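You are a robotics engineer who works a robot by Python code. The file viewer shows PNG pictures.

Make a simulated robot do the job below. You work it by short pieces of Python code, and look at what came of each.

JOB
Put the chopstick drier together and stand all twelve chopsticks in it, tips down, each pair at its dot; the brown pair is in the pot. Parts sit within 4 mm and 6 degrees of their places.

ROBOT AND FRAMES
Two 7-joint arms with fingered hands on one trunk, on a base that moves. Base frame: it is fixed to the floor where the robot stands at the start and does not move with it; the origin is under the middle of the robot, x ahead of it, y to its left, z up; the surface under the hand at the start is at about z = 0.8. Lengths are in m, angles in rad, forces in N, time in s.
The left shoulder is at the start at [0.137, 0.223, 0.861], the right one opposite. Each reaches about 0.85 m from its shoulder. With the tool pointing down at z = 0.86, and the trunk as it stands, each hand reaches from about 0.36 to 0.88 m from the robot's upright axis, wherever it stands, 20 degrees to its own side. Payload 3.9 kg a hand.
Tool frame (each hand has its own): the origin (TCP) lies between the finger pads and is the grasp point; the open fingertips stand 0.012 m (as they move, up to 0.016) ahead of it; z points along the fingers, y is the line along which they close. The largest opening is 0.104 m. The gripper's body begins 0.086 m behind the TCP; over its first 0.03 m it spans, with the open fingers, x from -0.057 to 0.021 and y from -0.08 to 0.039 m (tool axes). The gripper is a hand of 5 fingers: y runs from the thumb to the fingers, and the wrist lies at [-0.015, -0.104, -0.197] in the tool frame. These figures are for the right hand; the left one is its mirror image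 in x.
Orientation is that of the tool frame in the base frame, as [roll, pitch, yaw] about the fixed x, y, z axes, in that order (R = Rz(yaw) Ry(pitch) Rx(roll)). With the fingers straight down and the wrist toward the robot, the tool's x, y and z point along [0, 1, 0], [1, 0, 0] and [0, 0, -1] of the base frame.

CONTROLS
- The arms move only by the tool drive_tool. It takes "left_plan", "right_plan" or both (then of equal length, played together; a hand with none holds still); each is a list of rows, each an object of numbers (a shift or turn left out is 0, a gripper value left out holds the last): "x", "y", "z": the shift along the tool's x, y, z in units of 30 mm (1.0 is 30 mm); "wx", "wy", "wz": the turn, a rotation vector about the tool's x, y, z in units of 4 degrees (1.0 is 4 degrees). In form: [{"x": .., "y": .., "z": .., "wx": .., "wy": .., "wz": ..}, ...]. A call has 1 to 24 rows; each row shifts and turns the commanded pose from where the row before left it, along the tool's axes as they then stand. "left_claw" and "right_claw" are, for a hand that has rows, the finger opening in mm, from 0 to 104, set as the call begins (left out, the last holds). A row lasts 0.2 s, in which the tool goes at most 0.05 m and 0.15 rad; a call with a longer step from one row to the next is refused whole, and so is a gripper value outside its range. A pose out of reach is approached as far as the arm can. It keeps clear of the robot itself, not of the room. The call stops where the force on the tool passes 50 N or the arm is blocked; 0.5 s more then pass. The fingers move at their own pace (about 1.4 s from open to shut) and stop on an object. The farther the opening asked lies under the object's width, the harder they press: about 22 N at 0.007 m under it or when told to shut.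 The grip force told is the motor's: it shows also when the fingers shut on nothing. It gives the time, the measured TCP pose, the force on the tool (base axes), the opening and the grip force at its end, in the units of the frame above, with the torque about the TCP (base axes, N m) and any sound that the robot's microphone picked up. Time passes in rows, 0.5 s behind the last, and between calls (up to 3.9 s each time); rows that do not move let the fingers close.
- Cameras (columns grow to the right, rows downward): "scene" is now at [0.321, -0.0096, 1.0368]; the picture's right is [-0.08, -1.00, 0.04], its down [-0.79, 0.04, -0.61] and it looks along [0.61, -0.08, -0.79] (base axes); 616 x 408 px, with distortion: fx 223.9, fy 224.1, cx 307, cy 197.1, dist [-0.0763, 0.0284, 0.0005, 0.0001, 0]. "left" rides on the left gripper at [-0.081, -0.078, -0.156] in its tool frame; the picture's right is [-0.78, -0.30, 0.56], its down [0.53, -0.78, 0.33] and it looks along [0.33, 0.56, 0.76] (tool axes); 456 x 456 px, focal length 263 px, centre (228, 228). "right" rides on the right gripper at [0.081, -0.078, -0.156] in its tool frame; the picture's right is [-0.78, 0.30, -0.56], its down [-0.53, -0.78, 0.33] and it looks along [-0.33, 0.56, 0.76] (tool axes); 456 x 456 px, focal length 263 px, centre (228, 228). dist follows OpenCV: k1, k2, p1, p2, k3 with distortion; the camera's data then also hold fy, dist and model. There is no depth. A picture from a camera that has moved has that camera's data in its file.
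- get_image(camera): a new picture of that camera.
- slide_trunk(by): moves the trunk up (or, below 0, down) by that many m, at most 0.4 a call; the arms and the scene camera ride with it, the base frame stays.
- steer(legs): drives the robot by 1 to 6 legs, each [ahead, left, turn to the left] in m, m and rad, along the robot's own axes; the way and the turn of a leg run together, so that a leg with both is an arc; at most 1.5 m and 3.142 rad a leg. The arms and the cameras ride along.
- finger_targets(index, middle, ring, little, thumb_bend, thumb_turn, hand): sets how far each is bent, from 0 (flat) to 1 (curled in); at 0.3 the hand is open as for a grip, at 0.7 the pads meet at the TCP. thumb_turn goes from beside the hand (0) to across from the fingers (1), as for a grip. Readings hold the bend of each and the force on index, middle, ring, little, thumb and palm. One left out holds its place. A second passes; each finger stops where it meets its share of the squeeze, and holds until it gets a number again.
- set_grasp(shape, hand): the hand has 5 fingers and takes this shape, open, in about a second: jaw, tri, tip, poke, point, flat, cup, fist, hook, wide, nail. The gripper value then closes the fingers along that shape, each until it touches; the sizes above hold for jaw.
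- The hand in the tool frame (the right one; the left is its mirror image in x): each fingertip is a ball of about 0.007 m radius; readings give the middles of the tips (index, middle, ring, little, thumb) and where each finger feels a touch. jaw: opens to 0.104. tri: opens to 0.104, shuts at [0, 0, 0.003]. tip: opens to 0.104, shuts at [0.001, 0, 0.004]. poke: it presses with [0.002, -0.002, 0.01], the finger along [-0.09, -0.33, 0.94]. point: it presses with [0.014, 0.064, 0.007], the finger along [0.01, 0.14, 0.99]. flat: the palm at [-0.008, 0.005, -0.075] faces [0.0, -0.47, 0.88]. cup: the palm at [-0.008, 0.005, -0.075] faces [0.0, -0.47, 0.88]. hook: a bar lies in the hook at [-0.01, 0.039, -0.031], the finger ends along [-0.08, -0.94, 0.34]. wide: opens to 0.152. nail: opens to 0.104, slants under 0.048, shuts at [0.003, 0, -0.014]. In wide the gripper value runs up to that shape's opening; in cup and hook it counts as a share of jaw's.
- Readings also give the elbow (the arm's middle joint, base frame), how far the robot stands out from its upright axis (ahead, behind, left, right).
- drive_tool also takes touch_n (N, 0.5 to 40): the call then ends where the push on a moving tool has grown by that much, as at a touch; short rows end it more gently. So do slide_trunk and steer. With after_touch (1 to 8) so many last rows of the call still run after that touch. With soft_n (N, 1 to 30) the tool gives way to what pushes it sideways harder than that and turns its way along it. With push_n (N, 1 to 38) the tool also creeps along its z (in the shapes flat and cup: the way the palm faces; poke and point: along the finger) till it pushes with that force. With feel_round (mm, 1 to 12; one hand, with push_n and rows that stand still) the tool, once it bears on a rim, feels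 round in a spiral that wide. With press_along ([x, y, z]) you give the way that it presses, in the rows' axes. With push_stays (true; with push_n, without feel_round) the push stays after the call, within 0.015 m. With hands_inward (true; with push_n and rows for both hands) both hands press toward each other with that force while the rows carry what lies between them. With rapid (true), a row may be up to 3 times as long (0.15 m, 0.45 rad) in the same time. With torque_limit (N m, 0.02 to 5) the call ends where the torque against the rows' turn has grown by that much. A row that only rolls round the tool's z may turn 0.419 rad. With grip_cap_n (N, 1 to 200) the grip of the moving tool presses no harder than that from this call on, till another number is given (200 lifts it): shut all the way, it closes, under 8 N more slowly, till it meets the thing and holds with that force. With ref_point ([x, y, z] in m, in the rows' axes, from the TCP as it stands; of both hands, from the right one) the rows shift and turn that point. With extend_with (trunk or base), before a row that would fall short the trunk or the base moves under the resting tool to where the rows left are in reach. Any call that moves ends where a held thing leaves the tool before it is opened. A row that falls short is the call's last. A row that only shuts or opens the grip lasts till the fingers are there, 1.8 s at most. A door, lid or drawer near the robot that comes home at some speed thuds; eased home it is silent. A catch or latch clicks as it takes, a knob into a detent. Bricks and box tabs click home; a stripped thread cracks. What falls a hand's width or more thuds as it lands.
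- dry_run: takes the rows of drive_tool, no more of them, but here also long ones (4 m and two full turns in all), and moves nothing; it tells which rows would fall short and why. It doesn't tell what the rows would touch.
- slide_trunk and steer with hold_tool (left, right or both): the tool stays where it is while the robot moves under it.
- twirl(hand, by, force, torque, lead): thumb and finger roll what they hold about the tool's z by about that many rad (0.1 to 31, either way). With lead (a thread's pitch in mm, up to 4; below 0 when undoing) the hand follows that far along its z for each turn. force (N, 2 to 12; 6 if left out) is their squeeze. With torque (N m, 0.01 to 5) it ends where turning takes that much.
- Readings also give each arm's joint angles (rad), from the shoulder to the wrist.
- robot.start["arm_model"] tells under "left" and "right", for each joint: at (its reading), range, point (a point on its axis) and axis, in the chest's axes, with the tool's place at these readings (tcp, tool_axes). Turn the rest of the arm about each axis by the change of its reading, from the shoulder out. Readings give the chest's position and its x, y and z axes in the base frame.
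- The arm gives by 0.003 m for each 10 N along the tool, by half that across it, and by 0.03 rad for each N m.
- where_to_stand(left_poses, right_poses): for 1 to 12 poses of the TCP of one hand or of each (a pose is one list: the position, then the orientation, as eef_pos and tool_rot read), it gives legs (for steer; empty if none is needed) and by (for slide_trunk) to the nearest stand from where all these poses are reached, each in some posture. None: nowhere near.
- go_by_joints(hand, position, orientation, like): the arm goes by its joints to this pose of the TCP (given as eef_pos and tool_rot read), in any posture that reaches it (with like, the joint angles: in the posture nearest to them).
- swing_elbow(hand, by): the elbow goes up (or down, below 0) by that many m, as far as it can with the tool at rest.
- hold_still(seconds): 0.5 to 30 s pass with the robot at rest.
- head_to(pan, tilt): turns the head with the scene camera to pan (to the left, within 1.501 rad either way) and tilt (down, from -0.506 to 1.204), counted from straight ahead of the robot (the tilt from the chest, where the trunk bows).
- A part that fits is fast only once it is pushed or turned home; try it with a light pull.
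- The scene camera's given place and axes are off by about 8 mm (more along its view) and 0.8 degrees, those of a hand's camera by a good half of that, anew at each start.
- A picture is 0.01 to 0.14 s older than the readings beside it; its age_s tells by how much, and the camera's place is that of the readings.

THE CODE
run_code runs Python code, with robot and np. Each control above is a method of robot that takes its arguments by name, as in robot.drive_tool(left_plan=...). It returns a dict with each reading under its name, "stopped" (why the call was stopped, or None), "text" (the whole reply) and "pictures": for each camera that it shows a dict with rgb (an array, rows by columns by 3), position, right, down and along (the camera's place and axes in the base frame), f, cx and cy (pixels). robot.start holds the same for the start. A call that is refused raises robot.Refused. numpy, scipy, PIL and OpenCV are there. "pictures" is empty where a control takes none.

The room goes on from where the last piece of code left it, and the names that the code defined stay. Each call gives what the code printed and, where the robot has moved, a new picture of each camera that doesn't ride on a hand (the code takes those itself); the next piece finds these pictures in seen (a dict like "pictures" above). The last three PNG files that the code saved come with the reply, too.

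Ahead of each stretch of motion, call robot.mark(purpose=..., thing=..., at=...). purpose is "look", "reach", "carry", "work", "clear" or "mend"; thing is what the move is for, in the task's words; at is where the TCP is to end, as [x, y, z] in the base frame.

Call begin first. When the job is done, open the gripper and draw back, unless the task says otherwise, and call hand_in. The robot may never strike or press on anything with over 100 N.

Request:
begin()

```text
The code runs in /workdir/runs/start0.
time: 0.0
left_eef_pos: [0.5034, 0.1581, 1.1058]
left_tool_rot: [-3.14, 0.002, 1.573]
left_force: [0.0, 0.1, -0.9]
left_wrist_torque: [-0.04, 0.0, 0.01]
left_opening: 0.1036
left_grasp_force: 0.1
left_shape: jaw
left_bend: [0.3, 0.3, 0.3, 0.3, 0.3, 0.97]
left_finger forces: [0.0, 0.1, 0.0, 0.0, 0.1, 0.0]
left_fingertips: [[-0.0067, 0.0577, 0.0021], [0.0112, 0.0585, 0.004], [0.0273, 0.0588, -0.0005], [0.0426, 0.0569, -0.0194], [0.0002, -0.059, 0.0016]]
left_joint angles: [2.899, 0.527, -1.26, 1.361, 1.676, -2.012, 0.89]
left_elbow: [0.3237, 0.3691, 1.0883]
right_eef_pos: [0.4266, -0.267, 1.057]
right_tool_rot: [-3.139, -0.002, 1.571]
right_force: [0.0, 0.0, -0.5]
right_wrist_torque: [0.02, 0.04, 0.01]
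right_opening: 0.1035
right_grasp_force: 0.1
right_shape: jaw
right_bend: [0.3, 0.3, 0.3, 0.3, 0.3, 0.97]
right_finger forces: [0.1, 0.0, 0.0, 0.0, 0.0, 0.1]
right_fingertips: [[0.0055, 0.0573, 0.0038], [-0.0113, 0.0586, 0.0036], [-0.0282, 0.0588, 0.0], [-0.0432, 0.0567, -0.0196], [0.0007, -0.0597, 0.0022]]
right_joint angles: [0.585, 2.325, 0.796, 1.735, 2.21, -1.566, 0.644]
right_elbow: [0.1275, -0.4525, 1.0948]
trunk travel left (down, up): [-0.025, 0.366]
robot x, y, heading: [-0.0014, -0.001, -0.002]
stands out: [0.579, 0.462, 0.447, 0.533]
chest position: [0.1031, -0.0018, 0.8798]
chest axes: [[0.89, 0.0002, -0.456], [0.0, 1.0, 0.0005], [0.456, -0.0005, 0.89]]
head pan, tilt: [-0.089, 0.44]
at 0 s; pictures: scene
```

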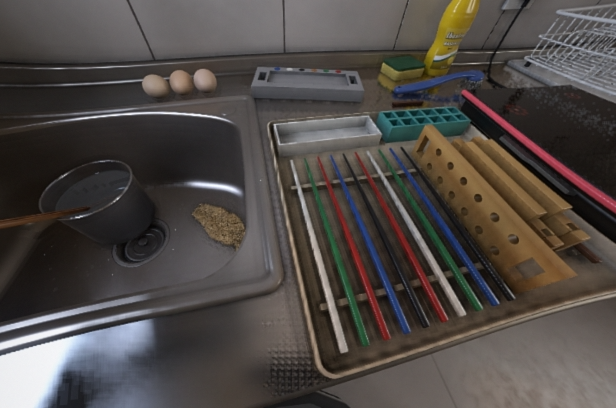

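```python
from PIL import Image
import cv2, json
print(robot.start.keys())
p = robot.start['pictures']['scene']
print({k:v for k,v in p.items() if k!='rgb'})
def save(p, name, scale=2, crop=None):
    im = p['rgb']
    if crop is not None:
        im = im[crop[1]:crop[3], crop[0]:crop[2]]
    im = cv2.resize(np.ascontiguousarray(im), None, fx=scale, fy=scale, interpolation=cv2.INTER_CUBIC)
    Image.fromarray(im).save(name)
save(p,'s0.png',4,(230,30,616,400))
l = robot.get_image(camera='left'); r = robot.get_image(camera='right')
print(l.keys())
save(l['pictures']['left'],'l0.png',2); save(r['pictures']['right'],'r0.png',2)
print({k:v for k,v in l['pictures']['left'].items() if k!='rgb'})
print({k:v for k,v in r['pictures']['right'].items() if k!='rgb'})
print(robot.start['arm_model'])
print([m for m in dir(robot) if not m.startswith('_')])
```

```text
dict_keys(['stopped', 'text', 'time', 'left_eef_pos', 'left_tool_rot', 'left_force', 'left_wrist_torque', 'left_opening', 'left_grasp_force', 'left_shape', 'left_bend', 'left_finger forces', 'left_fingertips', 'left_joint angles', 'left_elbow', 'right_eef_pos', 'right_tool_rot', 'right_force', 'right_wrist_torque', 'right_opening', 'right_grasp_force', 'right_shape', 'right_bend', 'right_finger forces', 'right_fingertips', 'right_joint angles', 'right_elbow', 'trunk travel left (down, up)', 'robot x, y, heading', 'stands out', 'chest position', 'chest axes', 'head pan, tilt', 'pictures', 'arm_model'])
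{'position': array([ 0.321 , -0.0096,  1.0368]), 'right': array([-0.0788, -0.9961,  0.0399]), 'down': array([-0.7905,  0.0381, -0.6113]), 'along': array([ 0.6074, -0.0797, -0.7904]), 'f': 223.9, 'cx': 307.0, 'cy': 197.1, 'fy': 224.1, 'dist': array([-0.0763,  0.0284,  0.0005,  0.0001,  0.    ]), 'model': 'radial', 'age_s': 0.051}
dict_keys(['stopped', 'text', 'taken', 'pictures'])
{'position': array([0.4264, 0.0755, 1.261 ]), 'right': array([-0.2952, -0.7771, -0.5557]), 'down': array([-0.7782,  0.533 , -0.3319]), 'along': array([ 0.5543,  0.3345, -0.7622]), 'f': 263.2, 'cx': 228.0, 'cy': 228.0, 'age_s': 0.023}
{'position': array([ 0.3479, -0.1885,  1.2135]), 'right': array([ 0.2968, -0.7763,  0.5561]), 'down': array([-0.7767, -0.5351, -0.3323]), 'along': array([ 0.5556, -0.3333, -0.7618]), 'f': 263.2, 'cx': 228.0, 'cy': 228.0, 'age_s': 0.026}
{'left': {'at': [2.89899, 0.52674, -1.26048, 1.36223, 1.67517, -2.01236, 0.89047], 'range': [[-1.15192, 2.96706], [-0.40143, 2.56563], [-2.56563, 2.56563], [0.03491, 2.51327], [-2.86234, 2.86234], [-2.00713, 2.00713], [-3.00197, 3.00197]], 'point': [[0.0375, 0.154, -0.0002], [0.0376, 0.2235, -0.0003], [0.0578, 0.273, 0.0822], [0.1012, 0.3719, 0.2855], [0.0928, 0.3173, 0.3674], [0.0647, 0.1732, 0.5114], [0.1142, 0.1732, 0.4875]], 'axis': [[-0.0002, -1.0, 0.0005], [-0.9714, 0.0004, 0.2376], [-0.2056, -0.5031, -0.8394], [0.9614, -0.2643, -0.077], [0.1365, 0.7008, -0.7002], [-0.3378, -0.6315, -0.6979], [-0.9003, 0.0005, 0.4353]], 'slides': [False, False, False, False, False, False, False], 'tcp': [0.2478, 0.158, 0.3837], 'tool_axes': [[-0.0009, 1.0, -0.003], [0.8895, 0.0022, 0.457], [0.457, -0.0023, -0.8895]]}, 'right': {'at': [0.58399, 2.32443, 0.7957, 1.73451, 2.21011, -1.56591, 0.64472], 'range': [[-1.15192, 2.96706], [-0.40143, 2.56563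], [-2.56563, 2.56563], [0.03491, 2.51327], [-2.86234, 2.86234], [-2.00713, 2.00713], [-3.00197, 3.00197]], 'point': [[0.0375, -0.1531, -0.0001], [0.0374, -0.2226, -0.0001], [0.0002, -0.2942, 0.056], [-0.0808, -0.4516, 0.2032], [-0.0532, -0.4061, 0.2865], [0.0192, -0.2825, 0.4339], [0.0688, -0.2825, 0.41]], 'axis': [[-0.0002, -1.0, 0.0005], [-0.8328, -0.0001, -0.5535], [-0.379, -0.7288, 0.5703], [-0.8772, 0.4792, 0.0293], [0.3525, 0.6014, 0.717], [0.2618, -0.7989, 0.5414], [0.9001, -0.0002, -0.4356]], 'slides': [False, False, False, False, False, False, False], 'tcp': [0.2022, -0.2675, 0.3062], 'tool_axes': [[0.0, 1.0, -0.0006], [0.8896, 0.0003, 0.4567], [0.4567, -0.0005, -0.8896]]}}
['Refused', 'start']
at 0 s; pictures: s0.png, l0.png, r0.png
```

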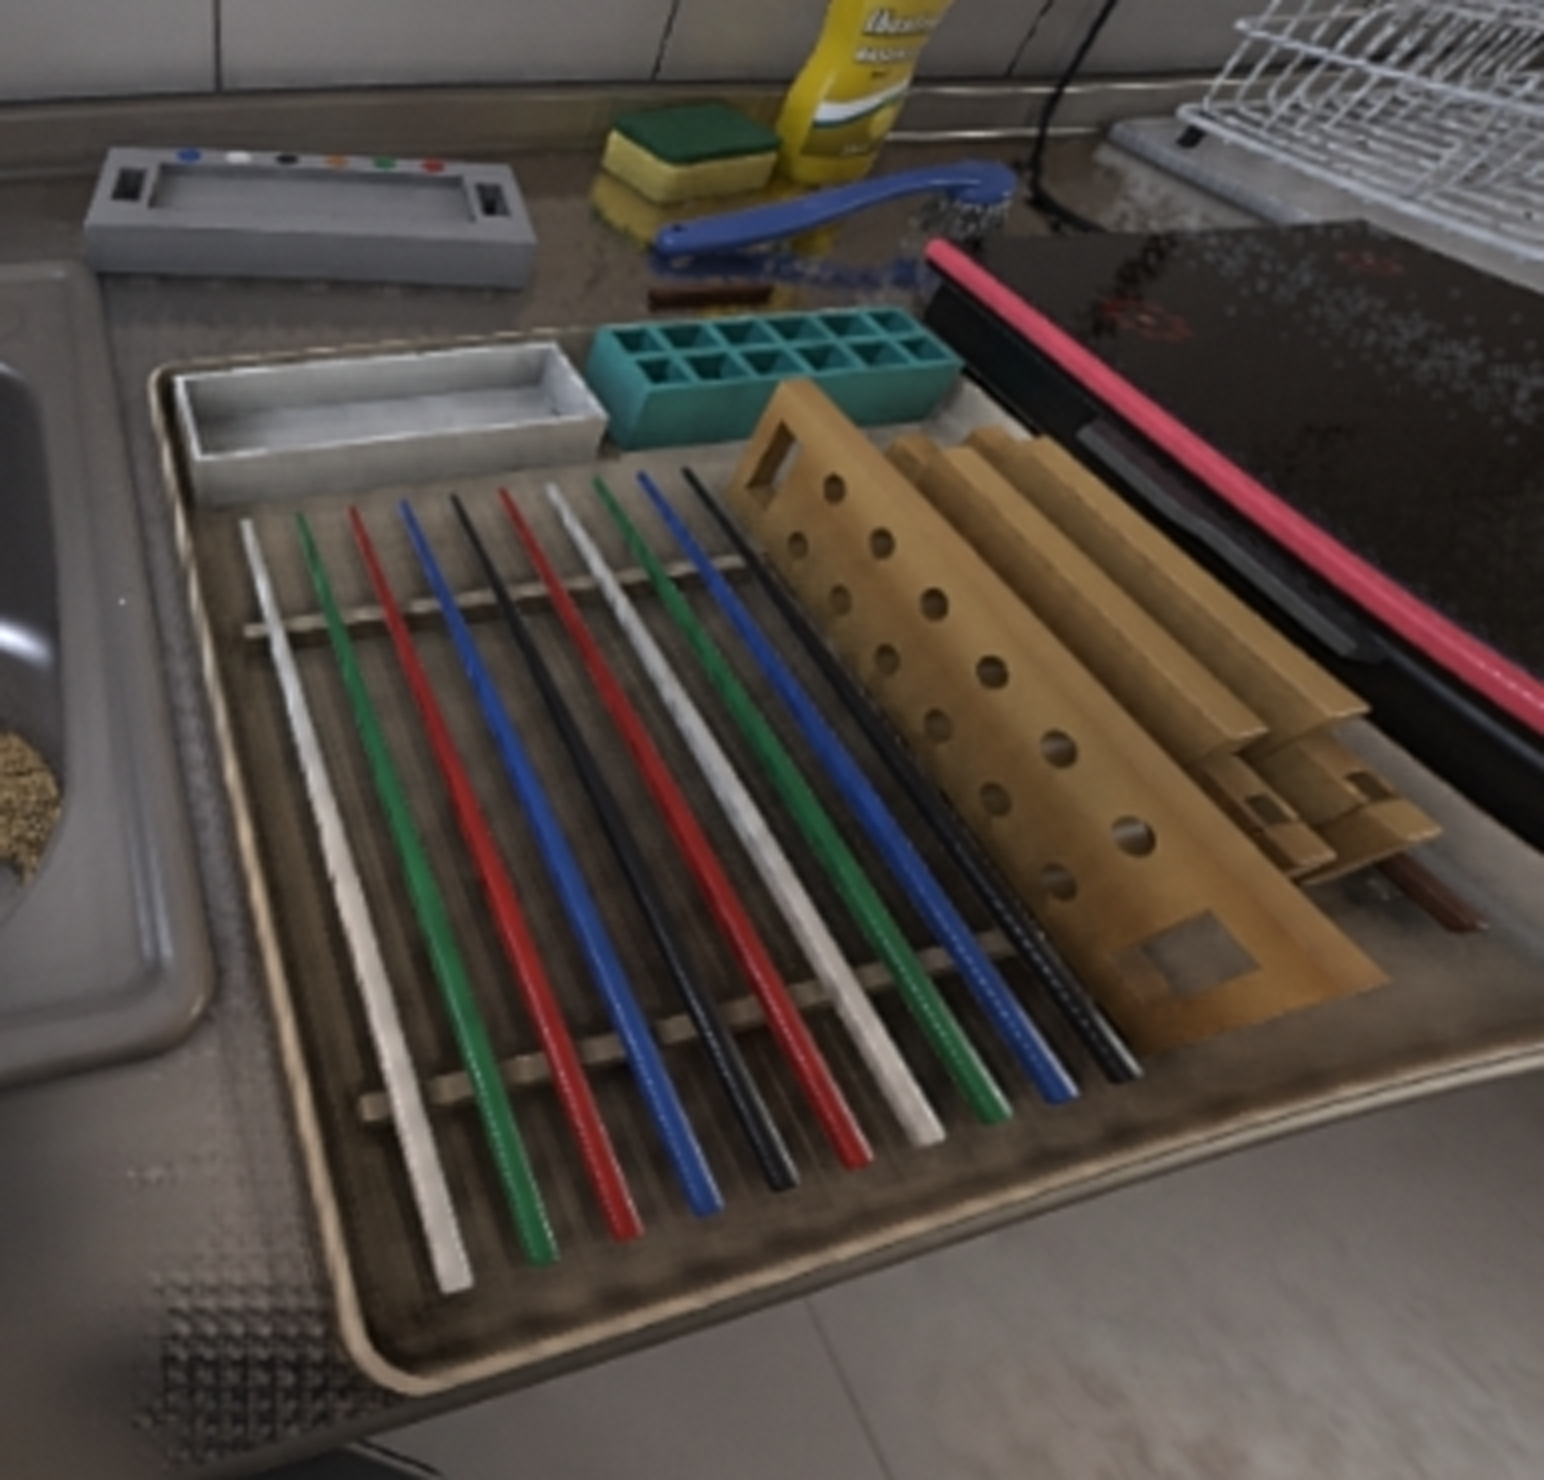

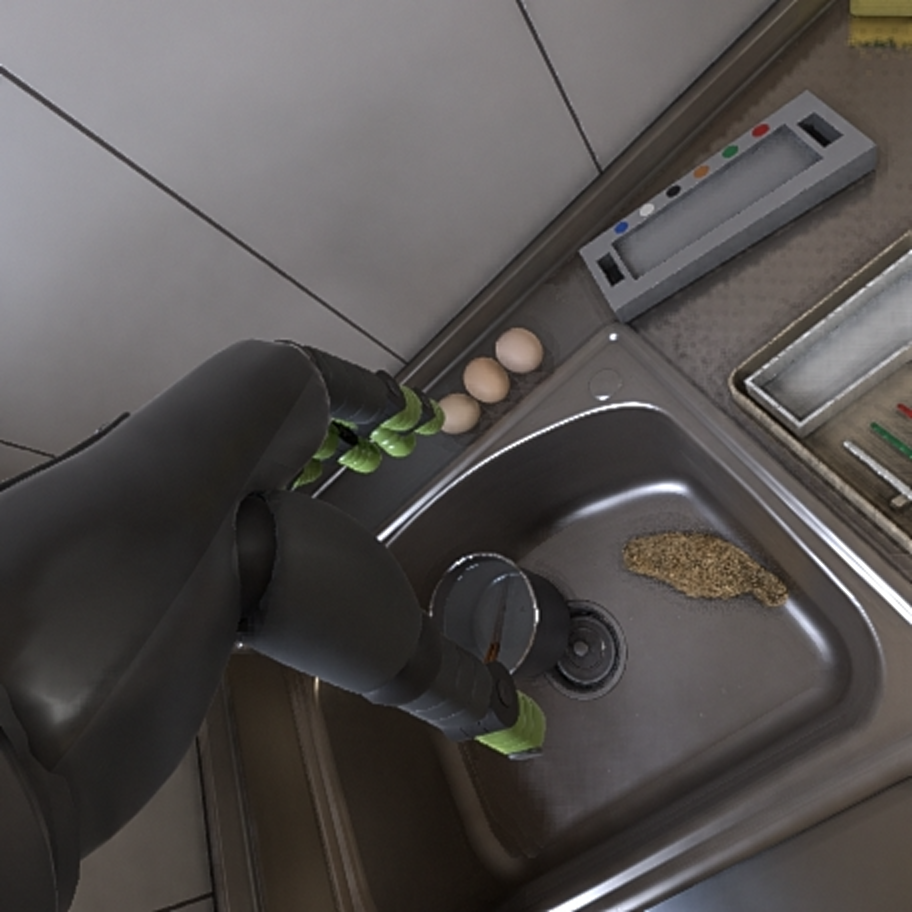

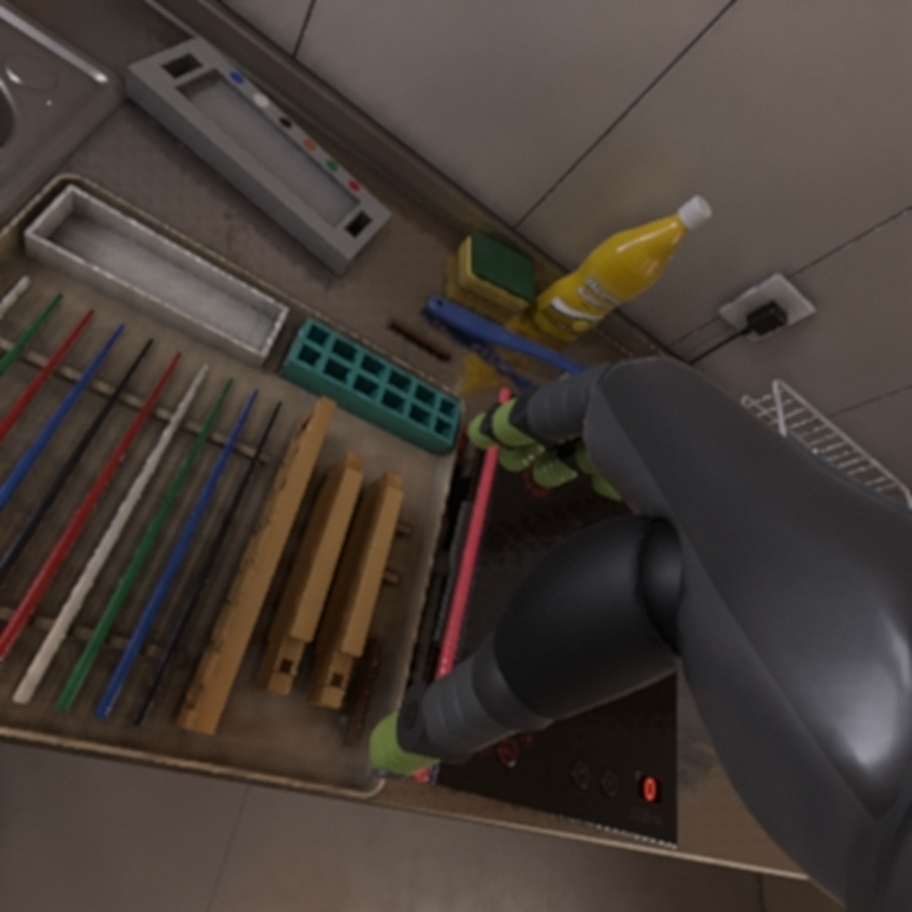

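```python
import pickle, os
from scipy.spatial.transform import Rotation as Rot
S0 = robot.start['pictures']['scene']; L0=l['pictures']['left']; R0=r['pictures']['right']
def KD(p):
    K=np.array([[p['f'],0,p['cx']],[0,p.get('fy',p['f']),p['cy']],[0,0,1.]])
    D=np.array(p.get('dist',np.zeros(5)),float)
    return K,D
def camR(p):
    M=np.array([p['right'],p['down'],p['along']],float)
    U,_,Vt=np.linalg.svd(M); return U@Vt
def ray(p,u,v):
    K,D=KD(p)
    xy=cv2.undistortPointsIter(np.array([[[u,v]]],float),K,D,None,None,(3,100,1e-9))[0,0]
    d=camR(p).T@np.array([xy[0],xy[1],1.]); return np.array(p['position'],float), d/np.linalg.norm(d)
def onz(p,u,v,z):
    o,d=ray(p,u,v); return o+d*(z-o[2])/d[2]
def proj(p,P):
    P=np.atleast_2d(np.array(P,float)); K,D=KD(p)
    c=(P-p['position'])@camR(p).T
    x=c[:,0]/c[:,2]; y=c[:,1]/c[:,2]; r2=x*x+y*y
    k=1+D[0]*r2+D[1]*r2**2+D[4]*r2**3
    xd=x*k+2*D[2]*x*y+D[3]*(r2+2*x*x); yd=y*k+D[2]*(r2+2*y*y)+2*D[3]*x*y
    return np.stack([K[0,0]*xd+K[0,2],K[1,1]*yd+K[1,2]],1)
def tri(obs):
    A=np.zeros((3,3)); b=np.zeros(3)
    for p,u,v in obs:
        o,d=ray(p,u,v); M=np.eye(3)-np.outer(d,d); A+=M; b+=M@o
    P=np.linalg.solve(A,b)
    return P,[np.round(proj(p,P)[0]-[u,v],1) for p,u,v in obs]
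def zoom(p,name,crop,scale=8,grid=10,pts=None,lines=None,gain=1.0,gamma=1.0):
    im=p['rgb'][crop[1]:crop[3],crop[0]:crop[2]].astype(np.float32)/255
    im=(np.clip(im*gain,0,1)**gamma*255).astype(np.uint8)
    im=cv2.resize(np.ascontiguousarray(im),None,fx=scale,fy=scale,interpolation=cv2.INTER_CUBIC)
    def T(u,v): return (int(round((u-crop[0]+0.5)*scale-0.5)),int(round((v-crop[1]+0.5)*scale-0.5)))
    if grid:
        for u in range(int(np.ceil(crop[0]/grid))*grid,crop[2],grid):
            x=T(u,0)[0]; cv2.line(im,(x,0),(x,8),(255,255,0),1); cv2.putText(im,str(u),(x-12,20),0,0.4,(255,255,0),1)
            for v in range(int(np.ceil(crop[1]/grid))*grid,crop[3],grid):
                cv2.circle(im,T(u,v),1,(255,255,0),-1)
        for v in range(int(np.ceil(crop[1]/grid))*grid,crop[3],grid):
            y=T(0,v)[1]; cv2.line(im,(0,y),(8,y),(255,255,0),1); cv2.putText(im,str(v),(10,y+4),0,0.4,(255,255,0),1)
    if pts is not None:
        for q in proj(p,pts): cv2.circle(im,T(*q),3,(255,0,255),1)
    if lines is not None:
        for a,b in lines:
            q=proj(p,np.linspace(a,b,8))
            for i in range(7): cv2.line(im,T(*q[i]),T(*q[i+1]),(0,255,255),1,cv2.LINE_AA)
    if name: Image.fromarray(im).save(name)
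    return im
zoom(S0,'a.png',(240,55,480,165),6,gamma=0.8)
zoom(R0,'b.png',(0,10,240,240),6,gamma=0.8)
zoom(R0,'c.png',(70,185,240,400),6,gamma=0.8)
```

```text
at 0 s; pictures: a.png, b.png, c.png
```

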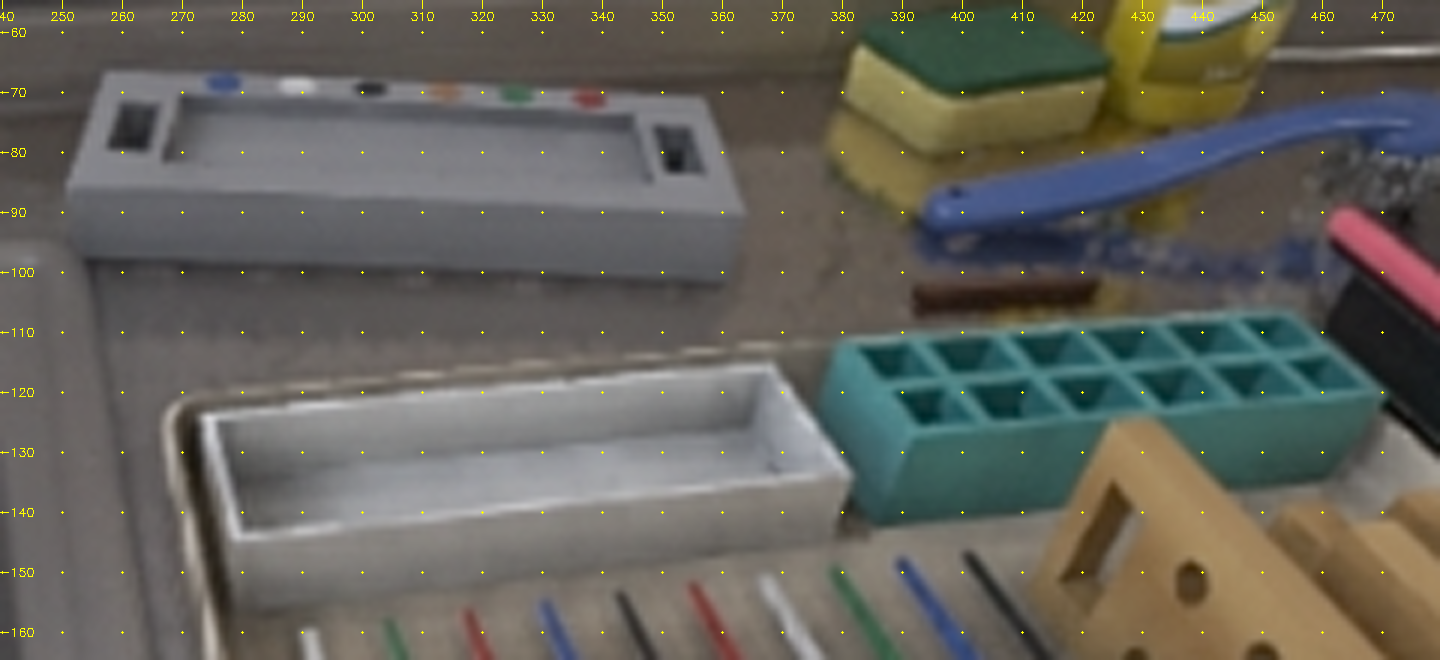

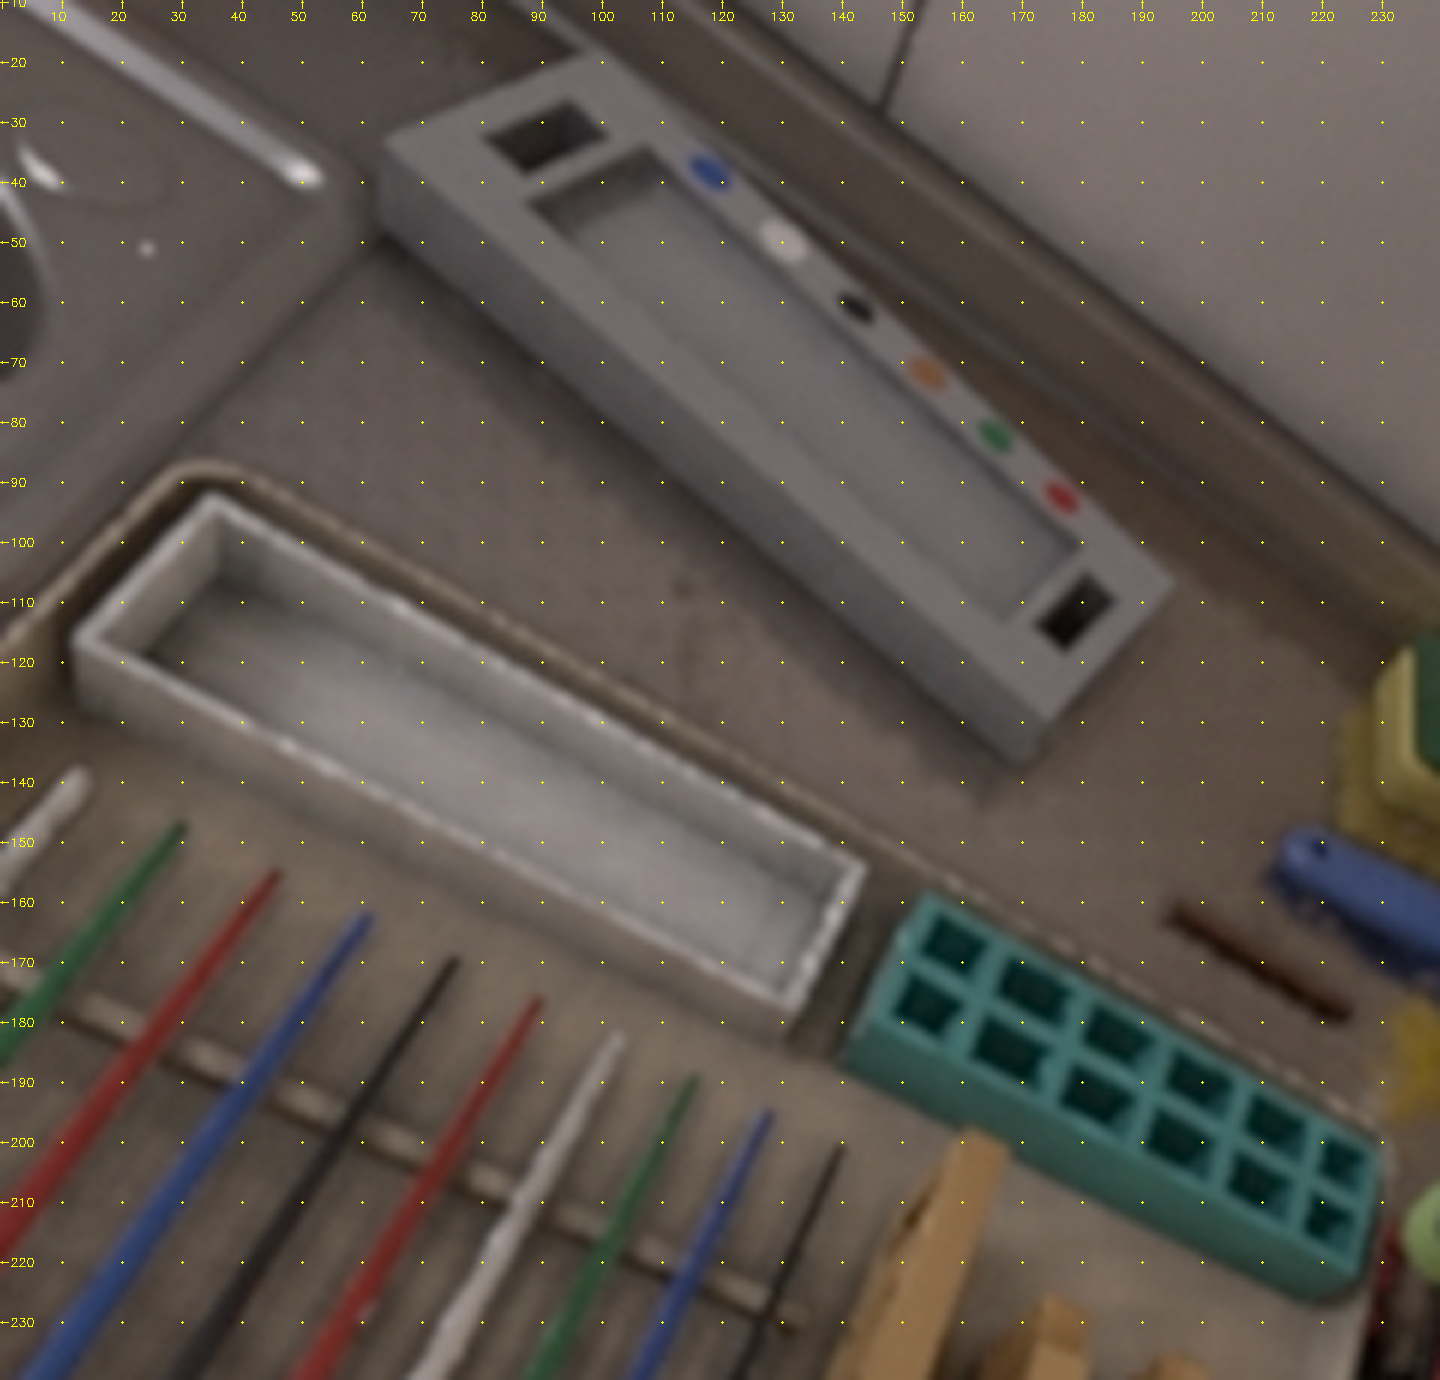

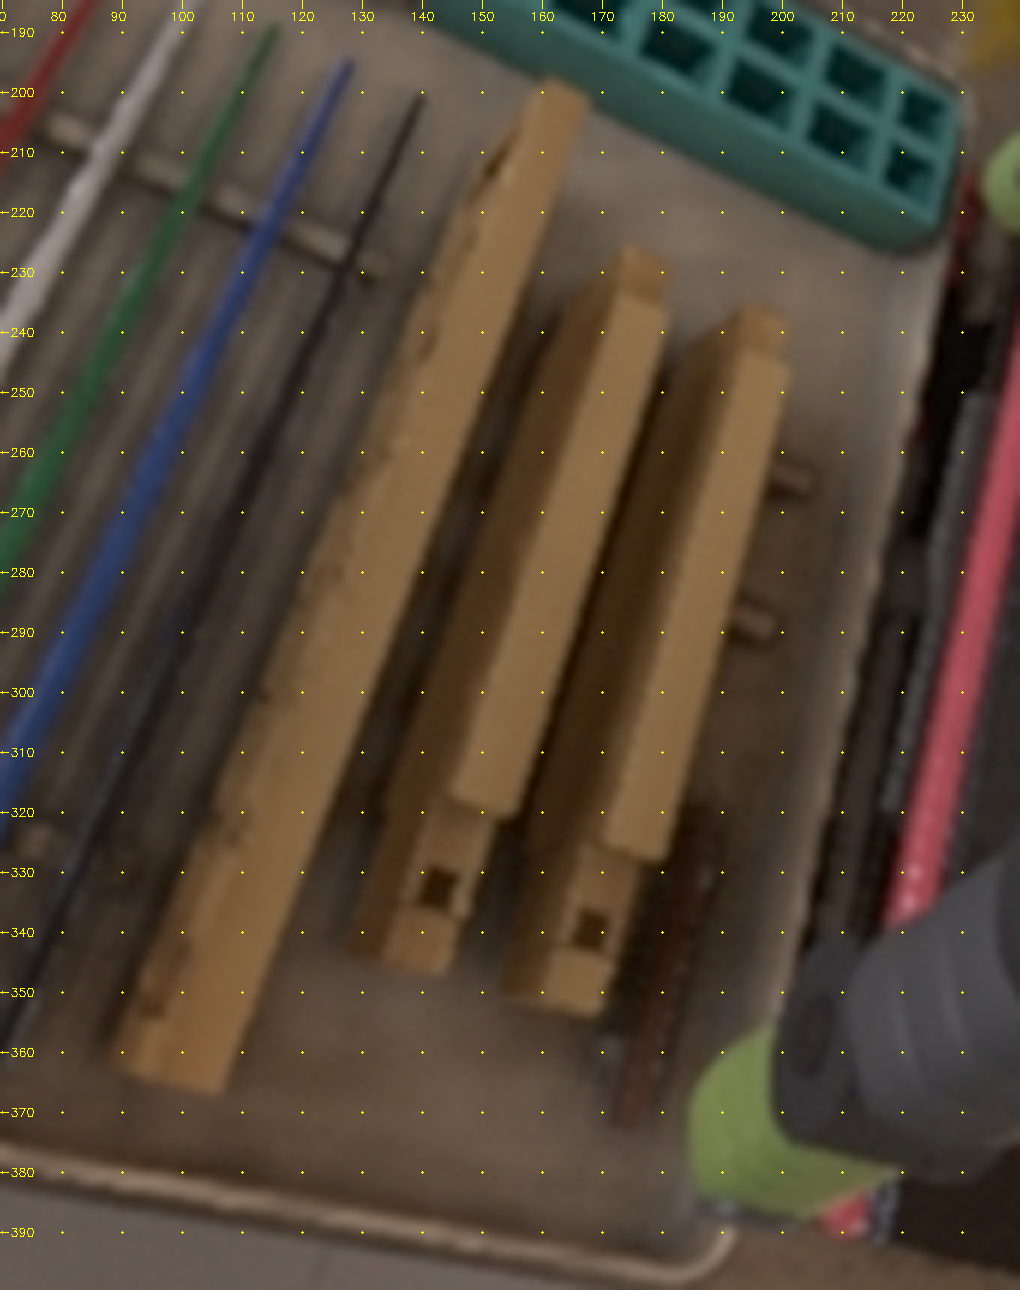

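```python
zoom(S0,'a.png',(400,115,616,305),7,gamma=0.8)
zoom(L0,'b.png',(280,35,456,265),6,gamma=0.8)
zoom(S0,'c.png',(0,140,200,290),7,gamma=0.6)
```

```text
at 0 s; pictures: a.png, b.png, c.png
```

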